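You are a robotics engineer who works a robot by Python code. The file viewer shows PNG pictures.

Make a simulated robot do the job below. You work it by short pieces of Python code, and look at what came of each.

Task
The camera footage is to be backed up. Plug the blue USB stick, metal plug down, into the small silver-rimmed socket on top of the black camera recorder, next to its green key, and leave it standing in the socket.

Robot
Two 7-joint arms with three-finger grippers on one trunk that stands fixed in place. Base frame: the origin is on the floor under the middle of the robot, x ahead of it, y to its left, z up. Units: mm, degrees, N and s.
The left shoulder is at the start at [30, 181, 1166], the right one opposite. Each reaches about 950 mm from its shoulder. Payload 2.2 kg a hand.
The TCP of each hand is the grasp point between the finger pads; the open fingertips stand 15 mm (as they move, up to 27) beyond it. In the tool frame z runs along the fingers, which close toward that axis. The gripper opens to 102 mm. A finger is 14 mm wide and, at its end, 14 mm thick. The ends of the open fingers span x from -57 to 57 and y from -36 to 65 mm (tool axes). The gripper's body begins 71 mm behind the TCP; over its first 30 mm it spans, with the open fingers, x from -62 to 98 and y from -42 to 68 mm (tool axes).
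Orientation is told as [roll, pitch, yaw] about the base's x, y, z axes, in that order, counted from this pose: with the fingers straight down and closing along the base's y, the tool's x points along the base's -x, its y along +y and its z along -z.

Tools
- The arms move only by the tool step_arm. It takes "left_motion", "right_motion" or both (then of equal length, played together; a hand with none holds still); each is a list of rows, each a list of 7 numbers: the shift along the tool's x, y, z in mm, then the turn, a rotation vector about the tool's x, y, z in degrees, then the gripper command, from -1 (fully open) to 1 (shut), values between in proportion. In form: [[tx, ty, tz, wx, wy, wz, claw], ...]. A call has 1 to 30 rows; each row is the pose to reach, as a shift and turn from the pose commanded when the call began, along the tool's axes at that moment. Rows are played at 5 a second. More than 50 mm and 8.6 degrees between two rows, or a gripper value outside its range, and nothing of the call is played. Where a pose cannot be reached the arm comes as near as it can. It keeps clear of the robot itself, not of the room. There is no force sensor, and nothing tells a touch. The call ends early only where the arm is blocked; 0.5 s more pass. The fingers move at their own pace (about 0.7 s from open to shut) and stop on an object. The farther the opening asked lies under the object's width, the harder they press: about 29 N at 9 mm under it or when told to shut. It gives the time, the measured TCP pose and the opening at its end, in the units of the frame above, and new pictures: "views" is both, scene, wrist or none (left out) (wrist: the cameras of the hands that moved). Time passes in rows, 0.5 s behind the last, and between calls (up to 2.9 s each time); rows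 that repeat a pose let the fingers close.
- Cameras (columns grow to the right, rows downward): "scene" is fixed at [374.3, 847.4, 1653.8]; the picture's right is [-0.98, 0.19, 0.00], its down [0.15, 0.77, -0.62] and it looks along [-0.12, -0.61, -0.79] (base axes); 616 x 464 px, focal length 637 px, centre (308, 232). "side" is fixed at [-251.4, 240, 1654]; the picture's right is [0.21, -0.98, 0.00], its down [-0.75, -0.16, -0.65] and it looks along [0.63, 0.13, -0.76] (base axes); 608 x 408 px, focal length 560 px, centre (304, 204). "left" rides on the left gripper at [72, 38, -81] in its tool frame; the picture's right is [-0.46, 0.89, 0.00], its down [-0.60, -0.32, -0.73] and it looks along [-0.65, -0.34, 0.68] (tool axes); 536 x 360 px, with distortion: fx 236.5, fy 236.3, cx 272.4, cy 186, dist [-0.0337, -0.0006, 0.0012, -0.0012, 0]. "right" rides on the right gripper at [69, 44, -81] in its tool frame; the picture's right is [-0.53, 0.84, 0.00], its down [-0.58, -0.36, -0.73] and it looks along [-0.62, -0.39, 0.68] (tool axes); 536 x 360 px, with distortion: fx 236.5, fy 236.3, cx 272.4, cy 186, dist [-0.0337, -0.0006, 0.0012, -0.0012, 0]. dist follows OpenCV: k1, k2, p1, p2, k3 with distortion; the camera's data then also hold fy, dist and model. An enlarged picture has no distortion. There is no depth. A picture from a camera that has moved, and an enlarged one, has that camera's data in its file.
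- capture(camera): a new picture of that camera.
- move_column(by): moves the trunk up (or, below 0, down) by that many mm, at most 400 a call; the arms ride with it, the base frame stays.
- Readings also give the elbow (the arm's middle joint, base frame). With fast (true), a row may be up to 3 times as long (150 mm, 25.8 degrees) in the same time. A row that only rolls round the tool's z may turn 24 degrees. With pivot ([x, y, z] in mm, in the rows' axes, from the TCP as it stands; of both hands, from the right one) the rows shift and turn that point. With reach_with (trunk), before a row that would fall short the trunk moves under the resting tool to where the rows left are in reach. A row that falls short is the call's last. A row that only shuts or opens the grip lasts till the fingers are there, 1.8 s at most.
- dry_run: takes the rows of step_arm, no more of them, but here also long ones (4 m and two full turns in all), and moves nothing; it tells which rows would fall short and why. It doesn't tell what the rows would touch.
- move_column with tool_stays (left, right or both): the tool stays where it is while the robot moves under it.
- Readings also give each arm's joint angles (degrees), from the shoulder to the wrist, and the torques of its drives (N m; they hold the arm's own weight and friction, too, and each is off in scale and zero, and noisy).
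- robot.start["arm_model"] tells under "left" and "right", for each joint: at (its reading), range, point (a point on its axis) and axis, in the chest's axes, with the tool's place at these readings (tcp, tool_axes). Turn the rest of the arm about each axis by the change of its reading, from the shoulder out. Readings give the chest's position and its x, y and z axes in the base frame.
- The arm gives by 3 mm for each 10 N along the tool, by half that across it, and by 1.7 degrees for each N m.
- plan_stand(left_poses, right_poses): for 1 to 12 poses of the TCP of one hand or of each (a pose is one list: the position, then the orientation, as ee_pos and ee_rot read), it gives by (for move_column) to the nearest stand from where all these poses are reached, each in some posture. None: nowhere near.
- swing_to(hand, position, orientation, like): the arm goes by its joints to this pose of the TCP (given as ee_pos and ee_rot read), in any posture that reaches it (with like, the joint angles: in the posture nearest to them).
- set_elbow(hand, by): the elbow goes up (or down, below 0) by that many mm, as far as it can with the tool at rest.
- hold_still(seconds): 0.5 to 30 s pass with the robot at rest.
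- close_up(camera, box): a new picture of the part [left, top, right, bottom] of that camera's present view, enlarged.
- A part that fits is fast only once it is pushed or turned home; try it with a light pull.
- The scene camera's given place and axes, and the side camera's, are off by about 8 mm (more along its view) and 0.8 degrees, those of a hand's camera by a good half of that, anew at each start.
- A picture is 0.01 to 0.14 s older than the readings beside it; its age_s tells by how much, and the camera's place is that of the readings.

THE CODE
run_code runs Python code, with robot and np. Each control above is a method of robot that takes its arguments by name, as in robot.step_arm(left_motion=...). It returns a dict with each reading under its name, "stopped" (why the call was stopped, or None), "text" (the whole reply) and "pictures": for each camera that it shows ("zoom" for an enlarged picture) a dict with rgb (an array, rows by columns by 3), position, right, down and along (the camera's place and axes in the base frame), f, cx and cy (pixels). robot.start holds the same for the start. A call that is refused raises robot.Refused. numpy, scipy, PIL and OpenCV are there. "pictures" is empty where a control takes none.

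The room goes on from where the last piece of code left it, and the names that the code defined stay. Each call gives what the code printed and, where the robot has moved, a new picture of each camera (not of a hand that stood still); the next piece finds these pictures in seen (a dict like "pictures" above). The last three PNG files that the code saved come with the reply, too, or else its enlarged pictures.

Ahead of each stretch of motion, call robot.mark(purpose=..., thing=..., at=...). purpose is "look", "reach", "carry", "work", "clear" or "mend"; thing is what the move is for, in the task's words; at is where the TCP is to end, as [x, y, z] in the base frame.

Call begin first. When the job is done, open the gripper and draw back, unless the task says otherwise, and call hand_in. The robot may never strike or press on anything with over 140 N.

Request:
begin()

```text
The code runs in /workdir/runs/start0.
time_s: 0.0
left_ee_pos: [288.0, 403.6, 1172.1]
left_ee_rot: [-0.1, 0.1, 0.0]
left_finger_gap: 99.9
left_joint angles: [26.3, -17.2, 5.5, 119.8, -20.0, 64.1, -18.7]
left_joint torques: [-0.85, -6.86, -8.51, -7.53, 0.09, -0.02, 0.1]
left_elbow: [-20.8, 283.8, 1521.4]
right_ee_pos: [525.2, 106.0, 1133.2]
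right_ee_rot: [0.0, 0.1, 0.2]
right_finger_gap: 99.8
right_joint angles: [-34.3, 41.7, 3.8, 77.0, -17.5, 69.9, 42.2]
right_joint torques: [-3.73, -20.61, -14.09, -7.87, -0.09, -0.13, -0.19]
right_elbow: [264.0, -114.8, 1448.0]
trunk travel left (down, up): [-250.0, 290.0]
chest position: [2.9, 1.8, 1163.4]
chest axes: [[1.0, 0.0004, -0.0023], [-0.0004, 1.0, -0.0015], [0.0023, 0.0015, 1.0]]
at 0 s; pictures: scene, right, left, side
```

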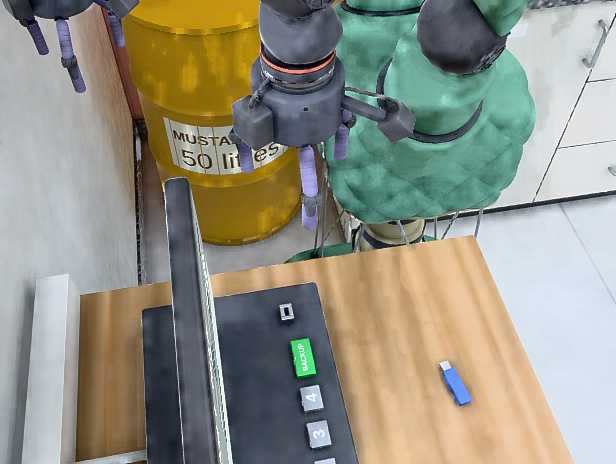

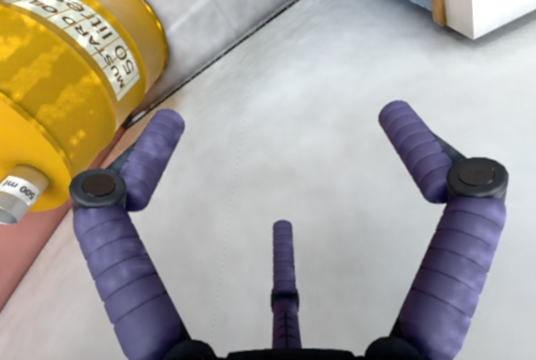

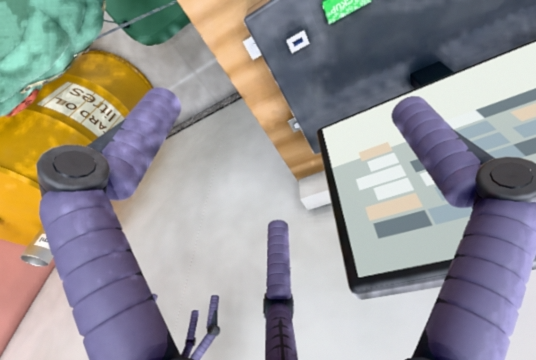

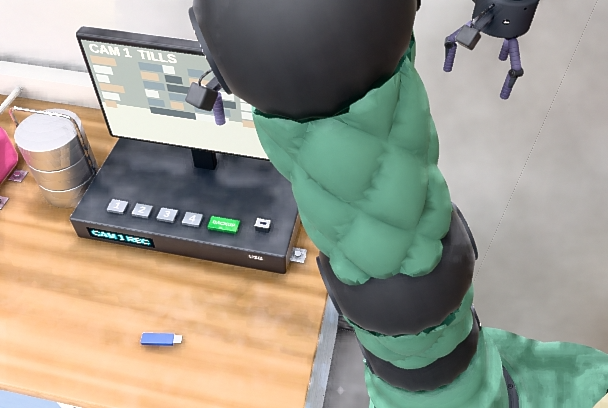

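```python
import numpy as np, json
from PIL import Image
S=robot.start
print(S.keys())
for k,v in S['pictures'].items():
    print(k,{a:(b if a!='rgb' else b.shape) for a,b in v.items()})
print(S['arm_model'])
z1=robot.close_up(camera='scene',box=[415,345,495,420])
z2=robot.close_up(camera='scene',box=[250,280,330,350])
z3=robot.close_up(camera='side',box=[120,310,200,370])
for i,z in enumerate([z1,z2,z3]):
    p=z['pictures']['zoom']; print({a:(b if a!='rgb' else b.shape) for a,b in p.items()})
    Image.fromarray(p['rgb']).save(f'z{i}.png')
```

```text
dict_keys(['stopped', 'text', 'time_s', 'left_ee_pos', 'left_ee_rot', 'left_finger_gap', 'left_joint angles', 'left_joint torques', 'left_elbow', 'right_ee_pos', 'right_ee_rot', 'right_finger_gap', 'right_joint angles', 'right_joint torques', 'right_elbow', 'trunk travel left (down, up)', 'chest position', 'chest axes', 'pictures', 'arm_model'])
scene {'position': array([ 374.3,  847.4, 1653.8]), 'right': array([-0.9822,  0.1878,  0.    ]), 'down': array([ 0.1476,  0.7718, -0.6185]), 'along': array([-0.1162, -0.6075, -0.7858]), 'f': 637.4, 'cx': 308.0, 'cy': 232.0, 'age_s': 0.073, 'rgb': (464, 616, 3)}
right {'position': array([ 456.6,  150.4, 1215.3]), 'right': array([ 0.5323,  0.8465, -0.001 ]), 'down': array([ 0.5798, -0.3638,  0.7291]), 'along': array([ 0.6169, -0.3886, -0.6844]), 'f': 236.5, 'cx': 272.4, 'cy': 186.0, 'fy': 236.3, 'dist': array([-0.0337, -0.0006,  0.0012, -0.0012,  0.    ]), 'model': 'radial', 'age_s': 0.045, 'rgb': (360, 536, 3)}
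left {'position': array([ 216.4,  440.8, 1254.1]), 'right': array([ 0.4639,  0.8859, -0.0017]), 'down': array([ 0.6057, -0.3157,  0.7304]), 'along': array([ 0.6466, -0.3399, -0.683 ]), 'f': 236.5, 'cx': 272.4, 'cy': 186.0, 'fy': 236.3, 'dist': array([-0.0337, -0.0006,  0.0012, -0.0012,  0.    ]), 'model': 'radial', 'age_s': 0.048, 'rgb': (360, 536, 3)}
side {'position': array([-251.4,  240. , 1654. ]), 'right': array([ 0.2077, -0.9782,  0.    ]), 'down': array([-0.7463, -0.1585, -0.6464]), 'along': array([ 0.6323,  0.1343, -0.763 ]), 'f': 560.5, 'cx': 304.0, 'cy': 204.0, 'age_s': 0.077, 'rgb': (408, 608, 3)}
{'left': {'at': [26.25, -17.23, 5.46, 119.84, -19.98, 64.1, -18.68], 'range': [[-129.0, 129.0], [-84.0, 118.0], [-26.0, 95.0], [2.0, 147.0], [-164.0, 164.0], [-115.0, 115.0], [-172.0, 172.0]], 'point': [[27.7, 122.3, -155.8], [27.4, 179.5, 1.7], [-22.8, 217.5, 178.0], [-24.0, 282.3, 357.7], [80.9, 331.5, 342.0], [281.5, 399.5, 240.2], [281.7, 399.7, 170.2]], 'axis': [[-0.0021, 0.3415, 0.9399], [-0.4416, 0.843, -0.3073], [-0.4416, 0.843, -0.3073], [-0.4416, 0.843, -0.3073], [-0.8536, -0.2893, 0.4332], [-0.3206, 0.9472, 0.0008], [-0.0035, -0.002, 1.0]], 'slides': [False, False, False, False, False, False, False], 'tcp': [282.3, 400.0, 11.7], 'tool_axes': [[-1.0, -0.0003, -0.0035], [-0.0003, 1.0, 0.002], [0.0035, 0.002, -1.0]]}, 'right': {'at': [-34.33, 41.75, 3.82, 76.97, -17.53, 69.91, 42.16], 'range': [[-129.0, 129.0], [-84.0, 118.0], [-26.0, 95.0], [2.0, 147.0], [-164.0, 164.0], [-115.0, 115.0], [-172.0, 172.0]], 'point': [[27.7, -125.4, -156.1], [27.4, -183.0, 1.1], [129.9, -165.1, 156.7], [262.0, -116.0, 285.7], [355.9, -46.4, 282.2], [519.7, 102.1, 202.4], [519.9, 102.3, 132.4]], 'axis': [[0.0021, 0.3443, -0.9389], [-0.5647, 0.7753, 0.2831], [-0.5647, 0.7753, 0.2831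], [-0.5647, 0.7753, 0.2831], [0.6969, 0.6316, -0.3397], [-0.6716, 0.7409, -0.0002], [0.0032, 0.0026, -1.0]], 'slides': [False, False, False, False, False, False, False], 'tcp': [520.4, 102.7, -26.1], 'tool_axes': [[-1.0, -0.0006, -0.0032], [-0.0006, 1.0, 0.0026], [0.0032, 0.0026, -1.0]]}}
{'position': array([ 374.3,  847.4, 1653.8]), 'right': array([-0.9822,  0.1878,  0.    ]), 'down': array([ 0.1476,  0.7718, -0.6185]), 'along': array([-0.1162, -0.6075, -0.7858]), 'f': 3943.5, 'cx': -601.4, 'cy': -699.1, 'age_s': 0.073, 'rgb': (464, 616, 3)}
{'position': array([ 374.3,  847.4, 1653.8]), 'right': array([-0.9822,  0.1878,  0.    ]), 'down': array([ 0.1476,  0.7718, -0.6185]), 'along': array([-0.1162, -0.6075, -0.7858]), 'f': 4225.1, 'cx': 427.3, 'cy': -318.2, 'age_s': 0.073, 'rgb': (464, 616, 3)}
{'position': array([-251.4,  240. , 1654. ]), 'right': array([ 0.2077, -0.9782,  0.    ]), 'down': array([-0.7463, -0.1585, -0.6464]), 'along': array([ 0.6323,  0.1343, -0.763 ]), 'f': 3811.3, 'cx': 1283.2, 'cy': -720.8, 'age_s': 0.077, 'rgb': (408, 608, 3)}
at 0 s; pictures: z0.png, z1.png, z2.png
```

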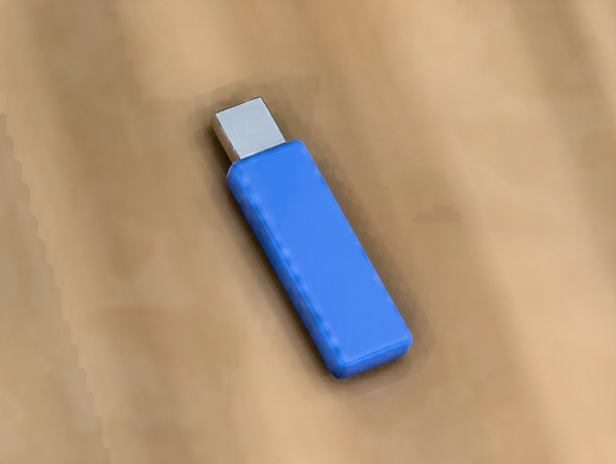

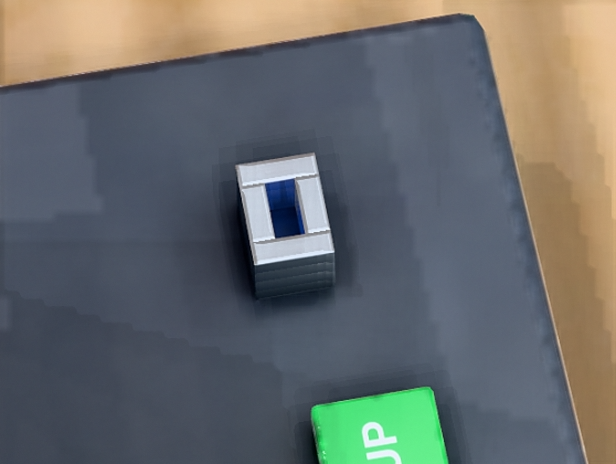

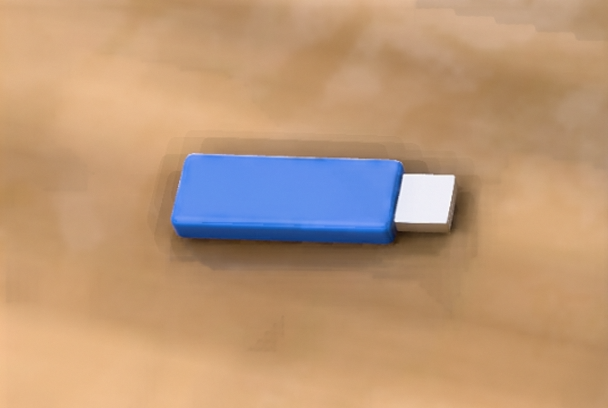

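```python
Z={'sc_stick':z1['pictures']['zoom'],'sc_sock':z2['pictures']['zoom'],'sd_stick':z3['pictures']['zoom']}
z4=robot.close_up(camera='side',box=[225,195,315,275])
z5=robot.close_up(camera='left',box=[250,5,345,70])
z6=robot.close_up(camera='side',box=[60,130,330,310])
Z['sd_sock']=z4['pictures']['zoom'];Z['l_sock']=z5['pictures']['zoom'];Z['sd_rec']=z6['pictures']['zoom']
for i,z in enumerate([z4,z5,z6]):
    p=z['pictures']['zoom']; print({a:(b if a!='rgb' else b.shape) for a,b in p.items()})
    Image.fromarray(p['rgb']).save(f'z{i+3}.png')
```

```text
{'position': array([-251.4,  240. , 1654. ]), 'right': array([ 0.2077, -0.9782,  0.    ]), 'down': array([-0.7463, -0.1585, -0.6464]), 'along': array([ 0.6323,  0.1343, -0.763 ]), 'f': 2858.5, 'cx': 477.4, 'cy': 45.9, 'age_s': 0.077, 'rgb': (408, 608, 3)}
{'position': array([ 216.4,  440.8, 1254.1]), 'right': array([ 0.4639,  0.8859, -0.0017]), 'down': array([ 0.6057, -0.3157,  0.7304]), 'along': array([ 0.6466, -0.3399, -0.683 ]), 'f': 1221.3, 'cx': 133.3, 'cy': 962.9, 'age_s': 0.048, 'rgb': (357, 536, 3)}
{'position': array([-251.4,  240. , 1654. ]), 'right': array([ 0.2077, -0.9782,  0.    ]), 'down': array([-0.7463, -0.1585, -0.6464]), 'along': array([ 0.6323,  0.1343, -0.763 ]), 'f': 1262.1, 'cx': 549.5, 'cy': 168.0, 'age_s': 0.077, 'rgb': (408, 608, 3)}
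at 0 s; pictures: z3.png, z4.png, z5.png
```

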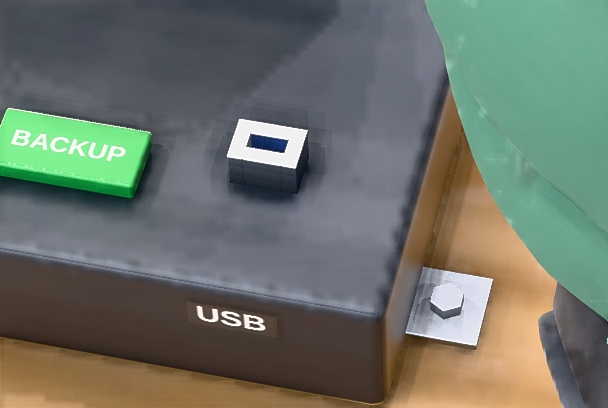

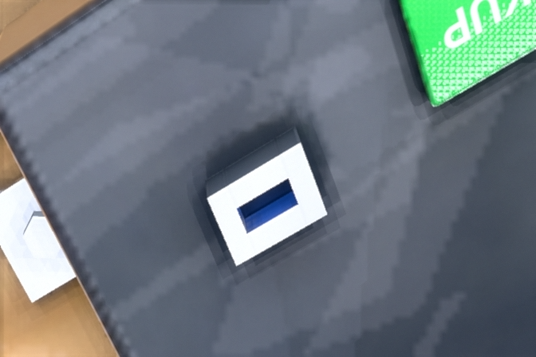

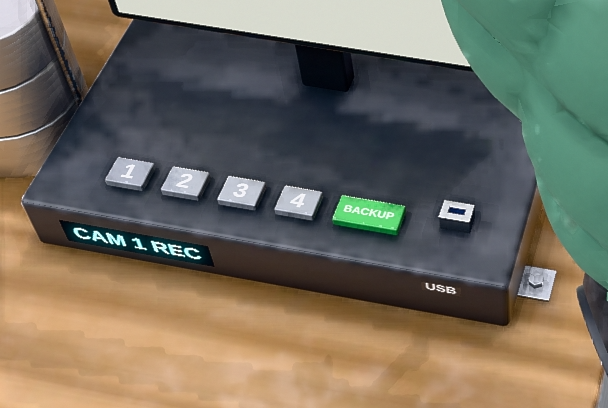

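```python
import cv2
from scipy.spatial.transform import Rotation as Rot
from scipy.optimize import least_squares
np.set_printoptions(precision=2,suppress=True,linewidth=160)
def ray(p,u,v):
    if 'dist' in p and p.get('dist') is not None:
        K=np.array([[p['f'],0,p['cx']],[0,p.get('fy',p['f']),p['cy']],[0,0,1]])
        x,y=cv2.undistortPoints(np.array([[[u,v]]],float),K,np.array(p['dist']))[0,0]
    else:
        x=(u-p['cx'])/p['f'];y=(v-p['cy'])/p['f']
    d=p['along']+x*p['right']+y*p['down']
    return np.array(p['position'],float),d/np.linalg.norm(d)
def tri(*rs):
    A=np.zeros((3,3));b=np.zeros(3)
    for o,d in rs:
        M=np.eye(3)-np.outer(d,d);A+=M;b+=M@o
    X=np.linalg.solve(A,b)
    return X,[float(np.linalg.norm(np.cross(X-o,d))) for o,d in rs]
def onz(p,u,v,z):
    o,d=ray(p,u,v);return o+d*(z-o[2])/d[2]
def proj(p,X):
    q=np.array(X)-p['position'];x=q@p['right']/(q@p['along']);y=q@p['down']/(q@p['along'])
    if 'dist' in p:
        k1,k2,p1,p2,k3=p['dist'];r2=x*x+y*y;s=1+k1*r2+k2*r2*r2
        x,y=x*s+2*p1*x*y+p2*(r2+2*x*x),y*s+p1*(r2+2*y*y)+2*p2*x*y
    return np.array([p['cx']+p['f']*x,p['cy']+p.get('fy',p['f'])*y])
sc={'+-':(237,165),'--':(315,153),'-+':(334,251),'++':(255,265)}
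sd={'++':(239,119),'+-':(308,130),'--':(297,167),'-+':(227,155)}
lf={'-+':(301,141),'++':(327,214),'+-':(236,266),'--':(207,198)}
for k in sc:
    a,b,c=ray(Z['sc_sock'],*sc[k]),ray(Z['sd_sock'],*sd[k]),ray(Z['l_sock'],*lf[k])
    print(k,tri(a,b,c),tri(a,b),tri(a,c)[0],tri(b,c)[0])
print('stick')
# plug tip top corners, body rear top corners
pr=[((215,113),(455,176)),((261,97),(447,222)),((338,366),(188,155)),((411,338),(173,221)),((231,166),(403,163)),((302,141),(392,229))]
for a,b in pr:
    print(tri(ray(Z['sc_stick'],*a),ray(Z['sd_stick'],*b)))
```

```text
+- (array([319.03, 410.87, 923.89]), [14.177503892649915, 11.109809883748747, 4.34341576556649]) (array([319.21, 408.24, 923.29]), [12.516210776576399, 12.516210776576452]) [321.81 411.48 936.53] [321.35 416.58 908.11]
-- (array([302.98, 410.69, 923.67]), [14.16646539701698, 10.684888433986218, 4.491056556883959]) (array([303.42, 408.04, 923.08]), [12.313633341579566, 12.313633341579559]) [305.89 411.58 936.9 ] [304.03 416.26 909.37]
-+ (array([302.68, 434.3 , 924.43]), [14.63365633884031, 10.727272194049286, 5.0403394338954985]) (array([303.42, 431.33, 923.29]), [12.534410840254536, 12.53441084025462]) [305.66 434.87 938.16] [304.48 440.9  907.99]
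++ (array([318.84, 434.42, 924.11]), [14.473929583808921, 11.165661980181646, 4.734984117696053]) (array([319.23, 431.52, 923.  ]), [12.660719805172786, 12.66071980517271]) [321.66 434.72 937.22] [322.35 441.25 905.63]
stick
(array([114.7 , 500.37, 860.36]), [12.18111321384657, 12.181113213846523])
(array([103.5 , 498.34, 860.14]), [12.047347919227068, 12.04734791922713])
(array([107.  , 561.29, 860.41]), [12.600854852747215, 12.600854852747274])
(array([ 90.24, 558.16, 861.14]), [12.160645287706688, 12.160645287706656])
(array([115.23, 513.08, 860.36]), [12.140166867604542, 12.140166867604654])
(array([ 98.58, 509.96, 860.72]), [11.515380263161456, 11.515380263161402])
at 0 s; pictures: none, as the robot has not moved
```

```python
def zoom(cam,box,name=None):
    z=robot.close_up(camera=cam,box=box);p=z['pictures']['zoom']
    if name: Z[name]=p; Image.fromarray(p['rgb']).save(name+'.png')
    return p
zoom('scene',[215,105,385,235],'sc_lh')
zoom('side',[420,10,560,105],'sd_rh')
zoom('scene',[10,0,140,100],'sc_rh')
```

```text
at 0 s; pictures: sc_lh.png, sd_rh.png, sc_rh.png
```

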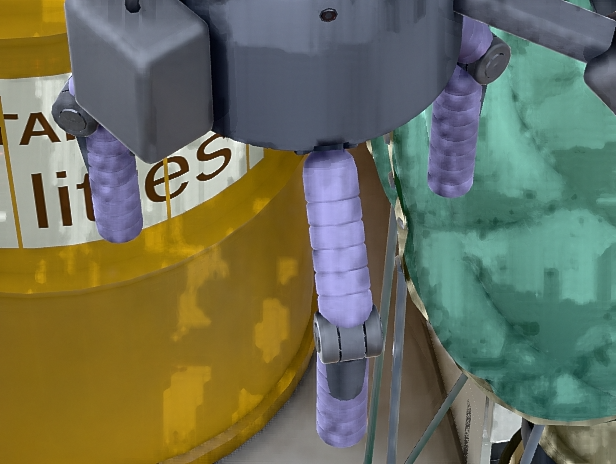

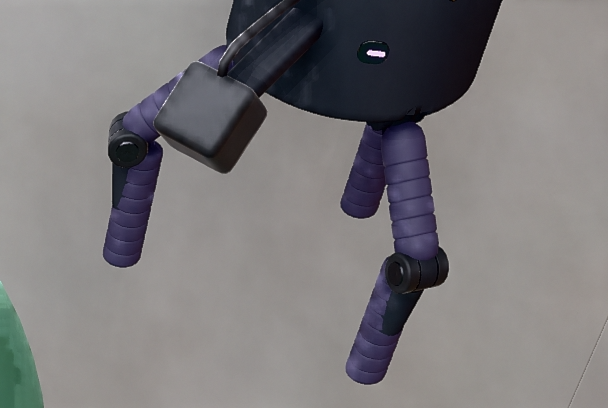

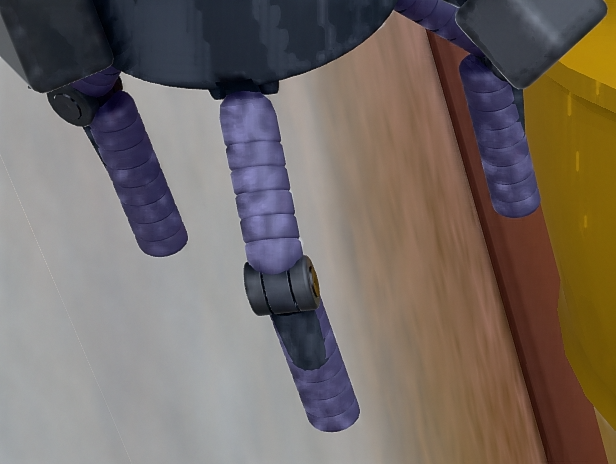

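```python
zoom('left',[20,70,220,220],'l_f1')
zoom('left',[360,75,536,225],'l_f2')
zoom('left',[200,205,360,345],'l_f3')
print({k:v for k,v in Z['l_f1'].items() if k!='rgb'})
```

```text
{'position': array([ 216.4,  440.8, 1254.1]), 'right': array([ 0.46,  0.89, -0.  ]), 'down': array([ 0.61, -0.32,  0.73]), 'along': array([ 0.65, -0.34, -0.68]), 'f': 535.0, 'cx': 627.8, 'cy': 277.8, 'age_s': 0.048}
at 0 s; pictures: l_f1.png, l_f2.png, l_f3.png
```

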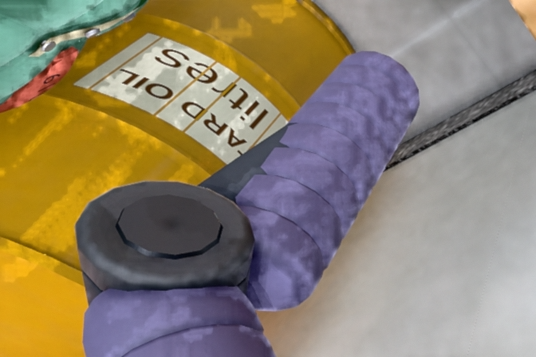

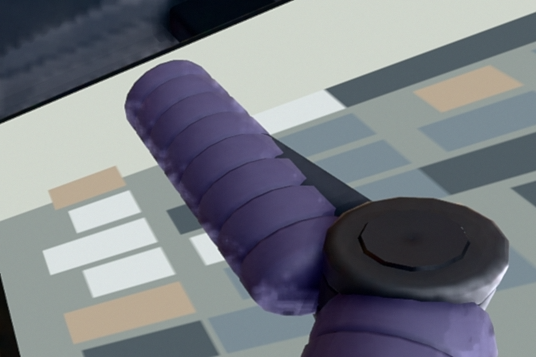

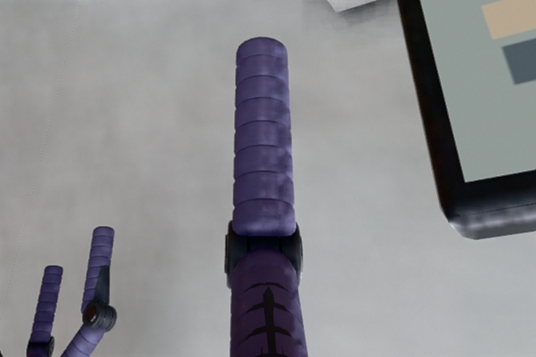

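```python
R0=np.diag([-1.,1,-1])
def Rof(rpy): return Rot.from_euler('xyz',rpy,degrees=True).as_matrix()@R0
def rpyof(R): return Rot.from_matrix(R@R0.T).as_euler('xyz',degrees=True)
TL0=(np.array(S['left_ee_pos'],float),Rof(S['left_ee_rot']))
TR0=(np.array(S['right_ee_pos'],float),Rof(S['right_ee_rot']))
pl=S['pictures']['left']
print('cam in tool',TL0[1].T@(pl['position']-TL0[0]),[np.round(TL0[1].T@pl[k],4).tolist() for k in('right','down','along')])
ANG=np.radians([90,-30,210])
def fingers_pts(gap,tip=15):
    R=gap/2+7;out=[]
    for a in ANG:
        c=np.array([R*np.cos(a),R*np.sin(a),0])
        for z in (tip,tip-15,tip-30,tip-45):
            out.append([c+np.array([7*np.cos(t),7*np.sin(t),z]) for t in np.linspace(0,2*np.pi,25)])
    return out
def draw(p,curves,col=(255,0,0),img=None,sc=2):
    if img is None: img=cv2.resize(p['rgb'],None,fx=sc,fy=sc,interpolation=cv2.INTER_CUBIC)
    for c in curves:
        q=np.array([proj(p,X) for X in c])*sc-0.5
        cv2.polylines(img,[np.round(q*16).astype(np.int32)],False,col,1,cv2.LINE_AA,4)
    return img
def tow(T,curves): return [[T[0]+T[1]@np.array(x) for x in c] for c in curves]
ims=[draw(Z[n],tow(TL0,fingers_pts(99.9)),sc=1) for n in('l_f1','l_f2','l_f3')]
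ims.append(np.zeros_like(ims[0]))
Image.fromarray(np.vstack([np.hstack(ims[:2]),np.hstack(ims[2:])])).save('o1.png')
a=draw(Z['sc_lh'],tow(TL0,fingers_pts(99.9)),sc=1);b=draw(Z['sc_rh'],tow(TR0,fingers_pts(99.8)),sc=1)
Image.fromarray(np.hstack([a,b])).save('o2.png')
Image.fromarray(draw(Z['sd_rh'],tow(TR0,fingers_pts(99.8)),sc=1)).save('o3.png')
```

```text
cam in tool [ 71.74  37.06 -81.94] [[-0.4639, 0.8859, -0.0007], [-0.6044, -0.317, -0.7309], [-0.6478, -0.3387, 0.6825]]
at 0 s; pictures: o1.png, o2.png, o3.png
```

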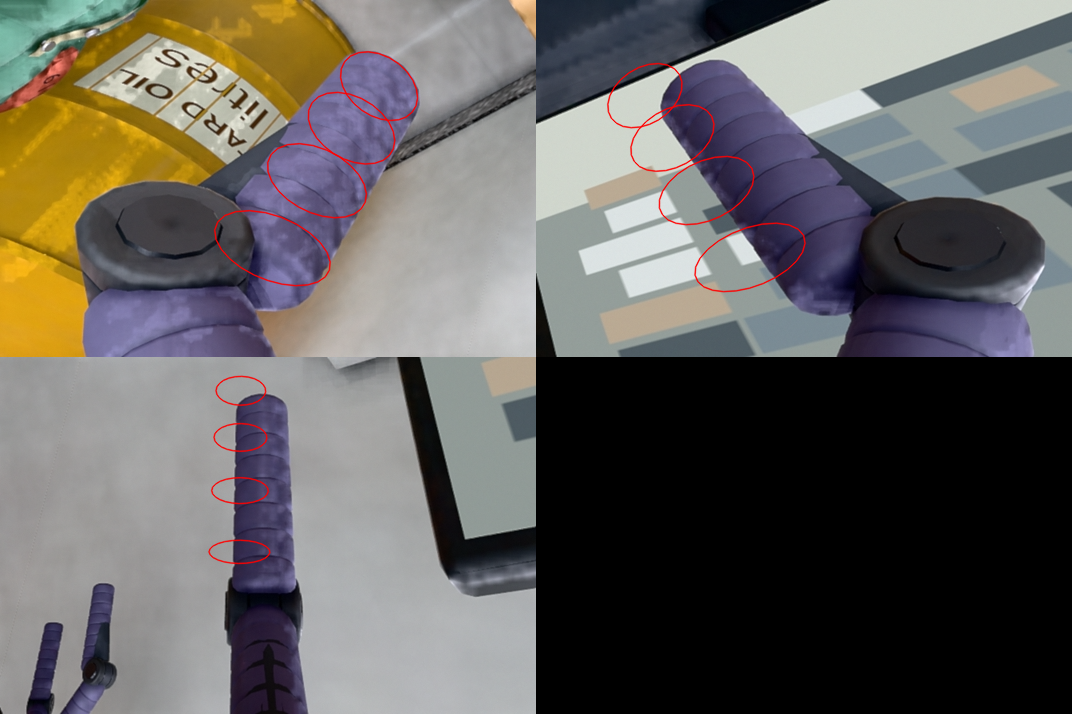

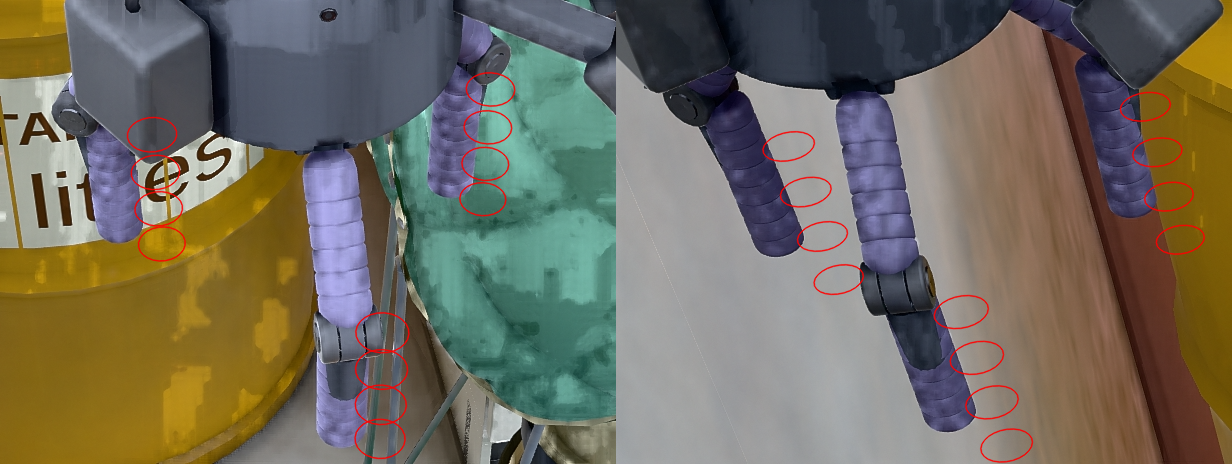

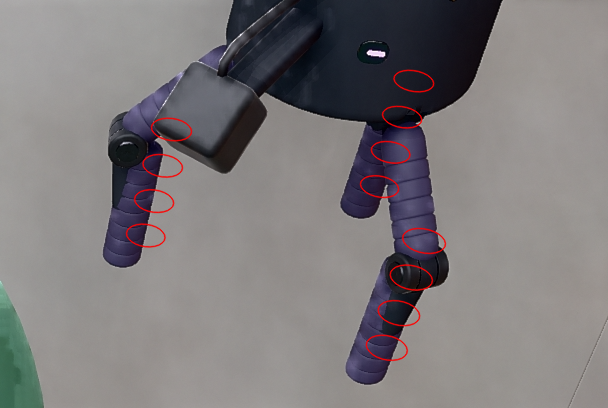

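```python
from scipy.ndimage import map_coordinates, gaussian_filter
def adj(p,d):
    """camera p moved by d[:3] (mm) and turned by d[3:] (deg), both in the camera's own axes"""
    M=np.array([p['right'],p['down'],p['along']],float).T
    U,_,Vt=np.linalg.svd(M);M=U@Vt
    q=dict(p);q['position']=np.array(p['position'])+M@d[:3]
    M2=M@Rot.from_rotvec(np.radians(d[3:6])).as_matrix()
    q['right'],q['down'],q['along']=M2.T
    return q
def fsdf(o,d,c,tip,rad=7,rho=2.5):
    # min signed distance along ray (tool frame) to finger with axis at c (2d), end at tip
    t0=((c-o[:2])@d[:2])/(d[:2]@d[:2])
    t=t0+np.linspace(-25,25,501)
    P=o+t[:,None]*d
    a=np.linalg.norm(P[:,:2]-c,axis=1)-(rad-rho);b=P[:,2]-(tip-rho)
    return (np.hypot(np.maximum(a,0),np.maximum(b,0))+np.minimum(np.maximum(a,b),0)-rho).min()
def snap(p,pts,w=4,step=5):
    """edge points along a hand-drawn polyline, snapped to the strongest colour edge"""
    im=gaussian_filter(p['rgb'].astype(float),(0.7,0.7,0));out=[]
    pts=np.array(pts,float)
    for a,b in zip(pts[:-1],pts[1:]):
        L=np.linalg.norm(b-a);t=(b-a)/L;n=np.array([-t[1],t[0]])
        for s in np.arange(step/2,L,step):
            c=a+t*s;ss=np.arange(-w,w+.01,0.1);Q=c+ss[:,None]*n
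            v=np.stack([map_coordinates(im[...,k],[Q[:,1]-.5,Q[:,0]-.5],order=3,prefilter=False,mode='nearest') for k in range(3)],1)
            g=np.linalg.norm(np.gradient(v,axis=0),axis=1);i=g.argmax()
            if 2<i<len(ss)-3: out.append(Q[i])
    return np.array(out)
FE={('l_f1',1):[[(295,113),(325,80),(345,59),(365,51),(385,55),(402,66),(414,82),(419,98),(414,118),(400,142),(370,192),(340,243),(318,280)]],
    ('l_f2',0):[[(238,280),(225,260),(190,207),(150,148),(128,116),(125,102),(130,88),(141,76),(160,64),(180,60),(197,65),(225,93),(262,128)]],
    ('l_f3',2):[[(233,215),(234,150),(236,80),(236,54),(243,42),(262,37),(281,42),(287,52),(289,80),(292,150),(295,215)]],
    ('sc_lh',2):[[(90,180),(93,220),(98,236),(120,243),(138,238),(143,226),(138,175)]],
    ('sc_lh',0):[[(317,385),(317,428),(323,441),(341,447),(359,442),(366,430),(367,385)]],
    ('sc_lh',1):[[(429,130),(428,180),(434,193),(451,198),(467,194),(473,182),(477,140)]],
    ('sc_rh',2):[[(106,170),(138,243),(147,254),(165,256),(183,248),(188,235),(145,125)]],
    ('sc_rh',0):[[(290,368),(307,420),(317,430),(335,432),(353,424),(360,411),(338,345)]],
    ('sc_rh',1):[[(472,115),(494,205),(502,215),(518,217),(535,211),(540,200),(527,150)]],
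    ('sd_rh',0):[[(110,215),(103,253),(107,263),(121,268),(135,265),(140,258),(155,190)]],
    ('sd_rh',2):[[(356,160),(341,202),(344,213),(358,219),(372,216),(378,208)]],
    ('sd_rh',1):[[(372,295),(346,367),(349,378),(364,385),(379,382),(386,373),(398,340)]]}
FP={k:np.vstack([snap(Z[k[0]],pl_) for pl_ in v]) for k,v in FE.items()}
def fres(p,T,gap,i,pts,tip,rad,rho):
    R=gap/2+7;c=R*np.array([np.cos(ANG[i]),np.sin(ANG[i])]);r=[]
    for u,v in pts:
        o,d=ray(p,u,v);r.append(fsdf(T[1].T@(o-T[0]),T[1].T@d,c,tip,rad,rho))
    return np.array(r)
def f(x):
    r=[fres(adj(Z[k[0]],x[:6]),TL0,99.9+x[8],k[1],FP[k],15,x[6],x[7])/0.15 for k in FP if k[0].startswith('l_')]
    return np.concatenate(r+[x[:3]/4.5,x[3:6]/0.45,[x[8]/0.5]])
sol=least_squares(f,np.r_[np.zeros(6),7,2.5,0],loss='soft_l1',diff_step=None,x_scale=1)
print(sol.x,np.std(sol.fun[:-7])*0.15)
dL=sol.x[:6]
q=adj(pl,dL);print('cam in tool',TL0[1].T@(q['position']-TL0[0]))
ims=[draw(adj(Z[n],dL),tow(TL0,fingers_pts(99.9)),sc=1) for n in('l_f1','l_f2','l_f3')]
for im,n in zip(ims,('l_f1','l_f2','l_f3')):
    for k in FP:
        if k[0]==n:
            for u,v in FP[k]: cv2.circle(im,(int(u),int(v)),1,(0,255,0),-1)
ims.append(np.zeros_like(ims[0]))
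Image.fromarray(np.vstack([np.hstack(ims[:2]),np.hstack(ims[2:])])).save('o1.png')
```

```text
[-3.47  1.42  8.21  0.86 -0.77  0.17  6.66  6.6  -0.35] 0.18021385144240346
cam in tool [ 67.17  30.75 -77.37]
at 0 s; pictures: o1.png
```

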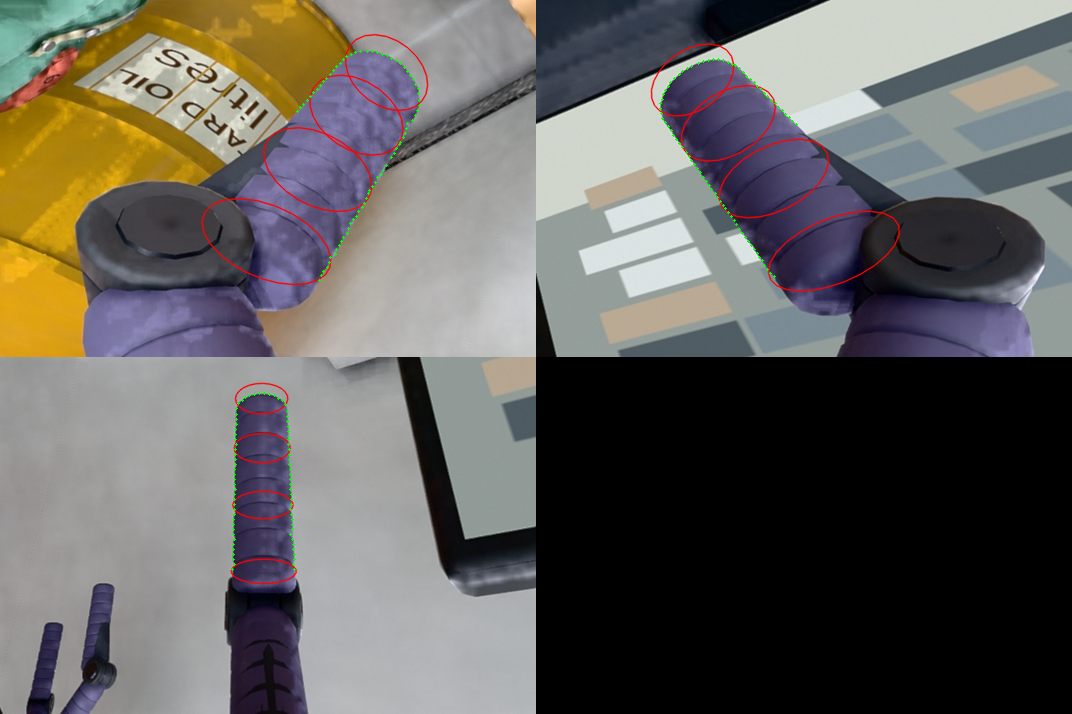

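```python
zoom('scene',[270,325,370,400],'sc_key')
zoom('side',[190,200,260,247],'sd_key')
zoom('left',[225,0,385,140],'l_rec')
```

```text
at 0 s; pictures: sc_key.png, sd_key.png, l_rec.png
```

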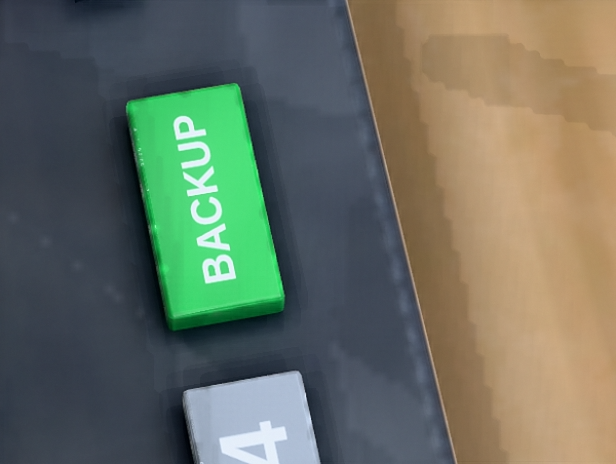

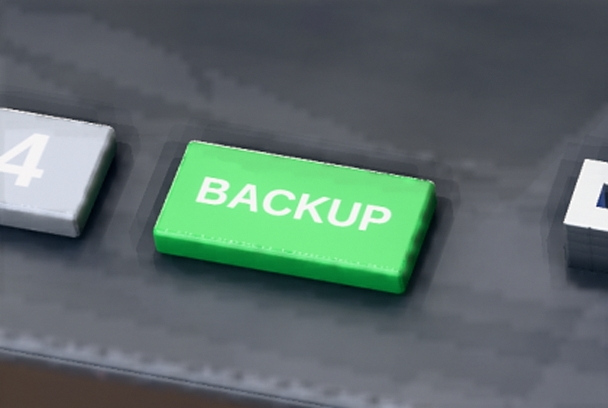

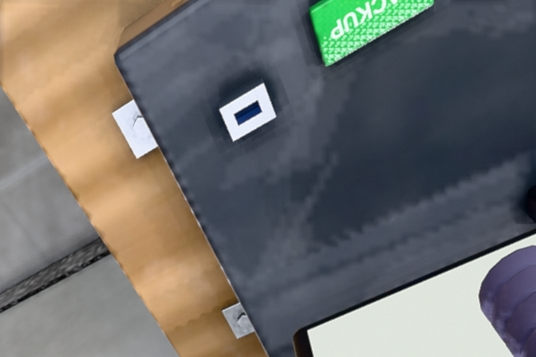

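```python
zoom('left',[170,285,250,350],'l_rh')
zoom('scene',[130,165,330,335],'sc_mon')
zoom('side',[160,55,280,145],'sd_lh')
```

```text
at 0 s; pictures: l_rh.png, sc_mon.png, sd_lh.png
```

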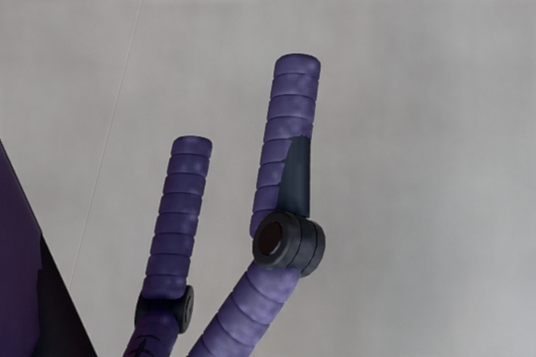

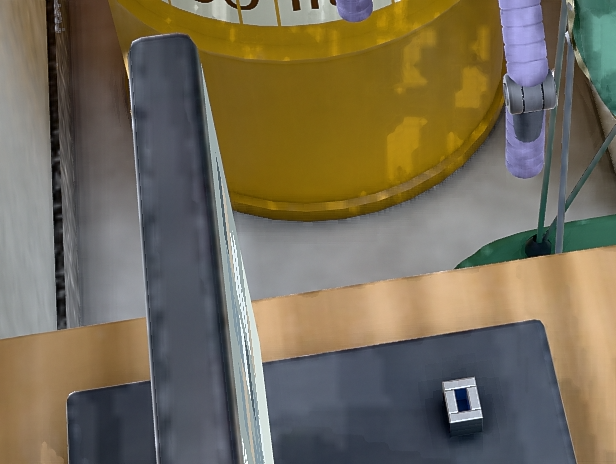

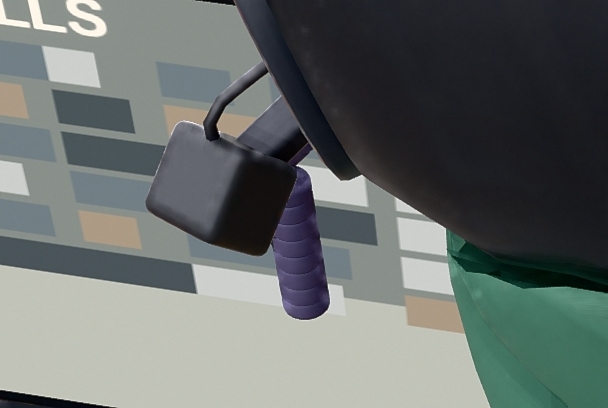

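```python
def rays(p,pts):
    pts=np.atleast_2d(np.array(pts,float))
    x=(pts[:,0]-p['cx'])/p['f'];y=(pts[:,1]-p['cy'])/p['f']
    D=p['along']+x[:,None]*p['right']+y[:,None]*p['down']
    return np.array(p['position'],float),D/np.linalg.norm(D,axis=1)[:,None]
def minray(sdf,o,D,t0,w=30,n=45):
    lo=t0-w;hi=t0+w;g=0.381966
    for _ in range(n):
        a=lo+g*(hi-lo);b=hi-g*(hi-lo)
        m=sdf(o+a[:,None]*D)<sdf(o+b[:,None]*D)
        hi=np.where(m,b,hi);lo=np.where(m,lo,a)
    return sdf(o+((lo+hi)/2)[:,None]*D)
def fres(p,T,gap,i,pts,tip,rad,rho):
    R=gap/2+7;c=R*np.array([np.cos(ANG[i]),np.sin(ANG[i])])
    o,D=rays(p,pts);o=T[1].T@(o-T[0]);D=D@T[1]
    def sdf(P):
        a=np.linalg.norm(P[:,:2]-c,axis=1)-(rad-rho);b=P[:,2]-(tip-rho)
        return np.hypot(np.maximum(a,0),np.maximum(b,0))+np.minimum(np.maximum(a,b),0)-rho
    t0=(D[:,:2]@(c-o[:2]))/(D[:,:2]**2).sum(1)
    return minray(sdf,o,D,t0)
FE2={('l_rh',0):[[(257,170),(272,80),(275,62),(283,55),(300,53),(316,58),(321,68),(313,130)]],
     ('l_rh',2):[[(146,275),(171,150),(177,139),(193,136),(208,139),(212,148),(187,280)]],
     ('sd_lh',0):[[(277,265),(283,306),(290,316),(306,320),(322,316),(330,303),(314,200)]]}
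for k,v in FE2.items(): FP[k]=np.vstack([snap(Z[k[0]],pl_) for pl_ in v])
# shared points: name -> list of (picture,u,v)
PT={}
for k in sc: PT['so'+k]=[('sc_sock',*sc[k]),('sd_sock',*sd[k]),('l_sock',*lf[k])]
PT['plug1']=[('sc_stick',215,113),('sd_stick',455,176)]
PT['plug2']=[('sc_stick',261,97),('sd_stick',447,222)]
PT['keyB']=[('sc_key',235,277),('sd_key',196,200)]
PT['keyP']=[('sc_key',174,118),('sd_key',391,210)]
del PT['keyP']
def camof(n): return {'sc':0,'sd':1,'l':2}[n.split('_')[0]]
def Tadj(T,d): return (T[0]+d[:3],Rot.from_rotvec(np.radians(d[3:6])).as_matrix()@T[1])
names=list(PT)
X0=np.array([tri(*[ray(Z[n],u,v) for n,u,v in PT[k]])[0] for k in names])
def ba(x,det=False):
    dc=x[:18].reshape(3,6);TLa=Tadj(TL0,x[18:24]);TRa=Tadj(TR0,x[24:30]);rad,rho,tip=x[30:33];X=x[33:].reshape(-1,3)
    r=[];info={}
    for k in FP:
        p=adj(Z[k[0]],dc[camof(k[0])]);right=k[0].endswith('rh')
        e=fres(p,TRa if right else TLa,99.9,k[1],FP[k],tip,rad,rho)
        sig=0.12 if k[0].startswith('l_f') else 0.2
        r.append(e/sig/np.sqrt(len(e)/12));info[k]=(round(e.mean(),2),round(e.std(),2))
    for j,k in enumerate(names):
        for n,u,v in PT[k]:
            e=proj(adj(Z[n],dc[camof(n)]),X[j])-(u,v);r.append(e/1.0);info[k,n]=e
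    r+=[dc[0,:3]/[8,8,12],dc[0,3:]/0.8,dc[1,:3]/[8,8,12],dc[1,3:]/.8,dc[2,:3]/[4.5,4.5,6],dc[2,3:]/0.45,x[18:21]/0.5,x[21:24]/0.12,x[24:27]/0.5,x[27:30]/0.12,[(tip-15)/0.4]]
    return info if det else np.concatenate(r)
x0=np.r_[np.zeros(30),7,3,15,X0.ravel()]
sol=least_squares(ba,x0,jac='3-point',diff_step=None)
sol=least_squares(ba,sol.x,loss='soft_l1',jac='3-point')
x=sol.x;sdv=np.sqrt(np.diag(np.linalg.inv(sol.jac.T@sol.jac)))
print(x[:30].reshape(-1,6),x[30:33]);print(sdv[:30].reshape(-1,6),sdv[30:33])
for k,X,s in zip(names,x[33:].reshape(-1,3),sdv[33:].reshape(-1,3)): print(k,X,s)
for k,v in ba(x,True).items(): print(k,v)
DC=x[:18].reshape(3,6)
```

```text
[[ 4.88 -4.61 19.7  -0.63  0.38 -0.4 ]
 [ 2.17 -9.08 17.62  0.11  0.38 -0.11]
 [-3.72 -2.01 12.4   0.03 -0.62  0.21]
 [ 1.77 -0.92 -0.08  0.01 -0.17  0.13]
 [-2.    5.61  0.13 -0.    0.16 -0.05]] [  6.67 -20.25  14.97]
[[2.84 1.91 1.18 0.13 0.13 0.12]
 [2.09 2.95 1.79 0.18 0.12 0.11]
 [1.72 1.62 1.72 0.11 0.12 0.12]
 [2.43 1.44 0.46 0.1  0.17 0.12]
 [2.48 1.55 0.47 0.1  0.16 0.11]] [1.75e-02 1.99e+09 4.00e-01]
so+- [316.79 407.59 931.72] [2.54 1.53 0.92]
so-- [301.31 407.57 931.54] [2.54 1.53 0.96]
so-+ [301.27 430.22 932.  ] [2.55 1.52 0.92]
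so++ [316.83 430.18 931.61] [2.54 1.52 0.91]
plug1 [118.47 498.07 871.63] [2.6  1.58 1.22]
plug2 [107.62 496.13 871.41] [2.6  1.59 1.23]
keyB [296.3  500.81 925.77] [2.56 1.53 0.97]
('l_f1', 1) (np.float64(-0.06), np.float64(0.23))
('l_f2', 0) (np.float64(-0.08), np.float64(0.2))
('l_f3', 2) (np.float64(0.04), np.float64(0.14))
('sc_lh', 2) (np.float64(0.2), np.float64(0.21))
('sc_lh', 0) (np.float64(0.04), np.float64(0.27))
('sc_lh', 1) (np.float64(0.07), np.float64(0.21))
('sc_rh', 2) (np.float64(0.02), np.float64(0.17))
('sc_rh', 0) (np.float64(0.02), np.float64(0.1))
('sc_rh', 1) (np.float64(0.02), np.float64(0.22))
('sd_rh', 0) (np.float64(-0.05), np.float64(0.18))
('sd_rh', 2) (np.float64(0.0), np.float64(0.09))
('sd_rh', 1) (np.float64(0.0), np.float64(0.15))
('l_rh', 0) (np.float64(-0.05), np.float64(0.17))
('l_rh', 2) (np.float64(-0.01), np.float64(0.13))
('sd_lh', 0) (np.float64(-0.05), np.float64(0.23))
('so+-', 'sc_sock') [-0.68 -0.4 ]
('so+-', 'sd_sock') [-0.12  0.14]
('so+-', 'l_sock') [ 0.13 -0.68]
('so--', 'sc_sock') [-0.31 -0.37]
('so--', 'sd_sock') [-0.89  0.83]
('so--', 'l_sock') [0.1  0.15]
('so-+', 'sc_sock') [0.97 0.26]
('so-+', 'sd_sock') [-0.21  0.21]
('so-+', 'l_sock') [-0.02  1.66]
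('so++', 'sc_sock') [-0.11 -0.02]
('so++', 'sd_sock') [ 0.62 -0.28]
('so++', 'l_sock') [ 0.16 -0.46]
('plug1', 'sc_stick') [0.23 0.14]
('plug1', 'sd_stick') [ 0.25 -0.13]
('plug2', 'sc_stick') [-0.13 -0.08]
('plug2', 'sd_stick') [-0.13  0.07]
('keyB', 'sc_key') [0.48 0.34]
('keyB', 'sd_key') [ 0.47 -0.31]
at 0 s; pictures: none, as the robot has not moved
```

```python
def ba(x,det=False):
    dc=x[:18].reshape(3,6);TLa=Tadj(TL0,x[18:24]);TRa=Tadj(TR0,x[24:30]);rad,rho,tip,dR=x[30:34];X=x[34:].reshape(-1,3)
    r=[];info={}
    for k in FP:
        p=adj(Z[k[0]],dc[camof(k[0])]);right=k[0].endswith('rh')
        e=fres(p,TRa if right else TLa,99.9+2*dR,k[1],FP[k],tip,rad,rho)
        sig=0.2
        r.append(e/sig/np.sqrt(len(e)/12));info[k]=(float(round(e.mean(),2)),float(round(e.std(),2)))
    for j,k in enumerate(names):
        for n,u,v in PT[k]:
            e=proj(adj(Z[n],dc[camof(n)]),X[j])-(u,v);r.append(e/1.0);info[k,n]=e
    r+=[dc[0,:3]/[8,8,12],dc[0,3:]/0.8,dc[1,:3]/[8,8,12],dc[1,3:]/.8,dc[2,:3]/[4.5,4.5,6],dc[2,3:]/0.45,x[18:21]/0.5,x[21:24]/0.12,x[24:27]/0.5,x[27:30]/0.12,[(tip-15)/0.4,(rho-3)/1,dR/3]]
    return info if det else np.concatenate(r)
def solve(fun,x0,it=25,h=1e-3):
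    x=x0.copy();lam=1e-3;r=fun(x)
    for _ in range(it):
        J=np.stack([(fun(x+h*e)-r)/h for e in np.eye(len(x))],1)
        H=J.T@J;g=J.T@r
        for _ in range(12):
            dx=-np.linalg.solve(H+lam*np.diag(np.diag(H))*1e-3,g);r2=fun(x+dx)
            if r2@r2<r@r: break
            lam*=8
        else: break
        dn=r@r-r2@r2;x=x+dx;r=r2;lam=max(lam/8,1e-6)
        if dn<1e-3: break
    return x,np.sqrt(np.diag(np.linalg.inv(H))),r
x0=np.r_[np.zeros(30),7,3,15,0,X0.ravel()]
x,sdv,r=solve(ba,x0)
print(r@r,len(r))
print(x[:30].reshape(-1,6),x[30:34]);print(sdv[:30].reshape(-1,6),sdv[30:34])
for k,X,s in zip(names,x[34:].reshape(-1,3),sdv[34:].reshape(-1,3)): print(k,X,s)
for k,v in ba(x,True).items(): print(k,v)
DC=x[:18].reshape(3,6)
```

```text
216.47313671810682 763
[[ 6.21 -3.22  5.   -0.55  0.45 -0.31]
 [ 1.81 -5.31  0.48  0.2   0.4  -0.08]
 [-3.91 -2.29  7.66 -0.   -0.68  0.28]
 [-0.15 -0.16 -0.16  0.07 -0.06  0.06]
 [ 0.17  0.23  0.2  -0.01  0.1  -0.13]] [ 6.83  2.15 14.97  1.18]
[[1.13 1.36 1.55 0.1  0.08 0.08]
 [1.31 1.76 1.65 0.12 0.09 0.08]
 [0.5  0.63 0.69 0.08 0.08 0.09]
 [0.45 0.46 0.43 0.09 0.09 0.07]
 [0.45 0.47 0.43 0.09 0.09 0.07]] [0.02 0.41 0.4  0.11]
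so+- [315.41 408.39 928.92] [0.59 0.6  0.91]
so-- [299.64 408.38 928.71] [0.59 0.6  0.92]
so-+ [299.61 431.5  929.1 ] [0.6  0.62 0.92]
so++ [315.51 431.43 928.76] [0.59 0.62 0.92]
plug1 [113.25 500.87 867.26] [0.87 0.81 1.13]
plug2 [102.16 498.9  867.02] [0.88 0.81 1.13]
keyB [294.69 503.53 922.71] [0.65 0.71 0.96]
('l_f1', 1) (-0.05, 0.26)
('l_f2', 0) (-0.1, 0.23)
('l_f3', 2) (-0.0, 0.12)
('sc_lh', 2) (0.19, 0.24)
('sc_lh', 0) (0.06, 0.31)
('sc_lh', 1) (0.06, 0.21)
('sc_rh', 2) (0.01, 0.18)
('sc_rh', 0) (0.02, 0.07)
('sc_rh', 1) (0.01, 0.21)
('sd_rh', 0) (-0.05, 0.18)
('sd_rh', 2) (0.02, 0.07)
('sd_rh', 1) (-0.0, 0.15)
('l_rh', 0) (-0.06, 0.16)
('l_rh', 2) (-0.03, 0.13)
('sd_lh', 0) (-0.07, 0.25)
('so+-', 'sc_sock') [-0.65 -0.38]
('so+-', 'sd_sock') [-0.15  0.09]
('so+-', 'l_sock') [ 0.07 -0.67]
('so--', 'sc_sock') [-0.39 -0.37]
('so--', 'sd_sock') [-0.92  0.71]
('so--', 'l_sock') [-0.02  0.18]
('so-+', 'sc_sock') [1.12 0.43]
('so-+', 'sd_sock') [-0.27  0.28]
('so-+', 'l_sock') [-0.04  1.34]
('so++', 'sc_sock') [-0.1  -0.02]
('so++', 'sd_sock') [ 0.65 -0.33]
('so++', 'l_sock') [ 0.2  -0.49]
('plug1', 'sc_stick') [0.16 0.1 ]
('plug1', 'sd_stick') [ 0.17 -0.09]
('plug2', 'sc_stick') [-0.22 -0.14]
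('plug2', 'sd_stick') [-0.23  0.13]
('keyB', 'sc_key') [0.61 0.45]
('keyB', 'sd_key') [ 0.6  -0.41]
at 0 s; pictures: none, as the robot has not moved
```

```python
C=lambda n: adj(Z[n],DC[camof(n)])
def rbox(P,h,rho):
    q=np.abs(P)-(h-rho)
    return np.linalg.norm(np.maximum(q,0),axis=1)+np.minimum(q.max(1),0)-rho
SE={('sc_stick','b'):[[(304,143),(340,210),(380,282),(409,333),(412,343),(406,355),(380,365),(345,378),(335,376)],[(228,183),(227,173),(232,164)]],
    ('sc_stick','p'):[[(216,112),(260,97)],[(263,100),(284,139)],[(212,124),(229,158)]],
    ('sd_stick','b'):[[(398,160),(300,157),(195,154),(187,157),(180,180),(172,215),(173,226),(181,237),(280,241),(385,244)]],
    ('sd_stick','p'):[[(408,174),(453,176)],[(456,180),(456,190),(450,228)],[(446,233),(400,231)]]}
SP={k:np.vstack([snap(Z[k[0]],q,w=3) for q in v]) for k,v in SE.items()}
def stick_res(p,pts,part,c,Rm,dim):
    L,W,H,rho,pL,pW,pH=dim
    o,D=rays(p,pts);o=Rm.T@(o-c);D=D@Rm
    if part=='b': sdf=lambda P: rbox(P,np.array([L,W,H])/2,rho)
    else: sdf=lambda P: rbox(P-np.array([L/2+pL/2-5,0,0]),np.array([pL+10,pW,pH])/2,0.2)
    return minray(sdf,o,D,-(D@o),w=60,n=45)
def fs(x):
    Rm=Rot.from_euler('z',x[3],degrees=True).as_matrix()
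    return np.concatenate([stick_res(C(k[0]),SP[k],k[1],x[:3],Rm,x[4:])/0.15 for k in SP]+[[(x[7]-2)/1]])
xs,ss,r=solve(fs,np.array([103,535,865,-80,48,17,8,2,12,11.5,4.5]))
print(xs,ss,r.std())
def boxc(c,Rm,h):
    s=np.array([[-1,-1],[1,-1],[1,1],[-1,1],[-1,-1]]);out=[]
    for z in(-1,1): out.append([c+Rm@(np.array([a,b,z])*h) for a,b in s])
    for a,b in s[:4]: out.append([c+Rm@(np.array([a,b,z])*h) for z in(-1,1)])
    return out
def stickc(c,Rm,dim):
    L,W,H,rho,pL,pW,pH=dim
    return boxc(c,Rm,np.array([L,W,H])/2)+boxc(c+Rm@np.array([L/2+pL/2,0,0]),Rm,np.array([pL,pW,pH])/2)
Rs=Rot.from_euler('z',xs[3],degrees=True).as_matrix()
for n in('sc_stick','sd_stick'):
    im=draw(C(n),stickc(xs[:3],Rs,xs[4:]))
    for k in SP:
        if k[0]==n:
            for u,v in SP[k]: cv2.circle(im,(int(2*u),int(2*v)),1,(0,255,0),-1)
    Image.fromarray(im).save('o_'+n+'.png')
zs=928.9
print('slot sc',[onz(C('sc_sock'),u,v,zs) for u,v in[(265,182),(296,178),(305,234),(275,239)]])
print('slot sd',[onz(C('sd_sock'),u,v,zs) for u,v in[(251,134),(289,139),(284,153),(247,147)]])
print('slot l',[onz(C('l_sock'),u,v,zs) for u,v in[(237,208),(288,179),(298,204),(247,234)]])
print('rec corner',tri(ray(C('sc_sock'),477,16),ray(C('sd_sock'),384,313),ray(C('l_rec'),117,55)))
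print('sock base',tri(ray(C('sc_sock'),334,286),ray(C('sd_sock'),229,182)))
print('key',tri(ray(C('sc_key'),238,84),ray(C('sd_key'),403,272)),tri(ray(C('sc_key'),127,101),ray(C('sd_key'),434,182)))
```

```text
[101.4  535.89 864.76 -79.96  50.03  17.45   9.37   1.79  11.02  10.52   7.42] [0.02 0.07 0.03 0.04 0.18 0.24 0.25 0.27 0.15 0.15 0.33] 0.6503207594276241
slot sc [array([310.48, 413.36, 928.9 ]), array([304.29, 413.58, 928.9 ]), array([304.71, 426.45, 928.9 ]), array([310.69, 426.48, 928.9 ])]
slot sd [array([309.95, 426.12, 928.9 ]), array([310.52, 413.5 , 928.9 ]), array([304.55, 413.65, 928.9 ]), array([304.44, 426.01, 928.9 ])]
slot l [array([304.63, 413.61, 928.9 ]), array([304.82, 426.19, 928.9 ]), array([310.5 , 426.26, 928.9 ]), array([310.58, 413.42, 928.9 ])]
rec corner (array([259.91, 372.12, 912.6 ]), [0.7533254257706526, 1.7695237913162447, 1.4394629549107325])
sock base (array([299.73, 431.43, 915.09]), [0.2573178755751019, 0.2573178755749249])
key (array([286.18, 460.2 , 922.04]), [0.40917982838212125, 0.4091798283820874]) (array([309.18, 460.23, 921.89]), [0.142254798630656, 0.14225479863054943])
at 0 s; pictures: o_sc_stick.png, o_sd_stick.png
```

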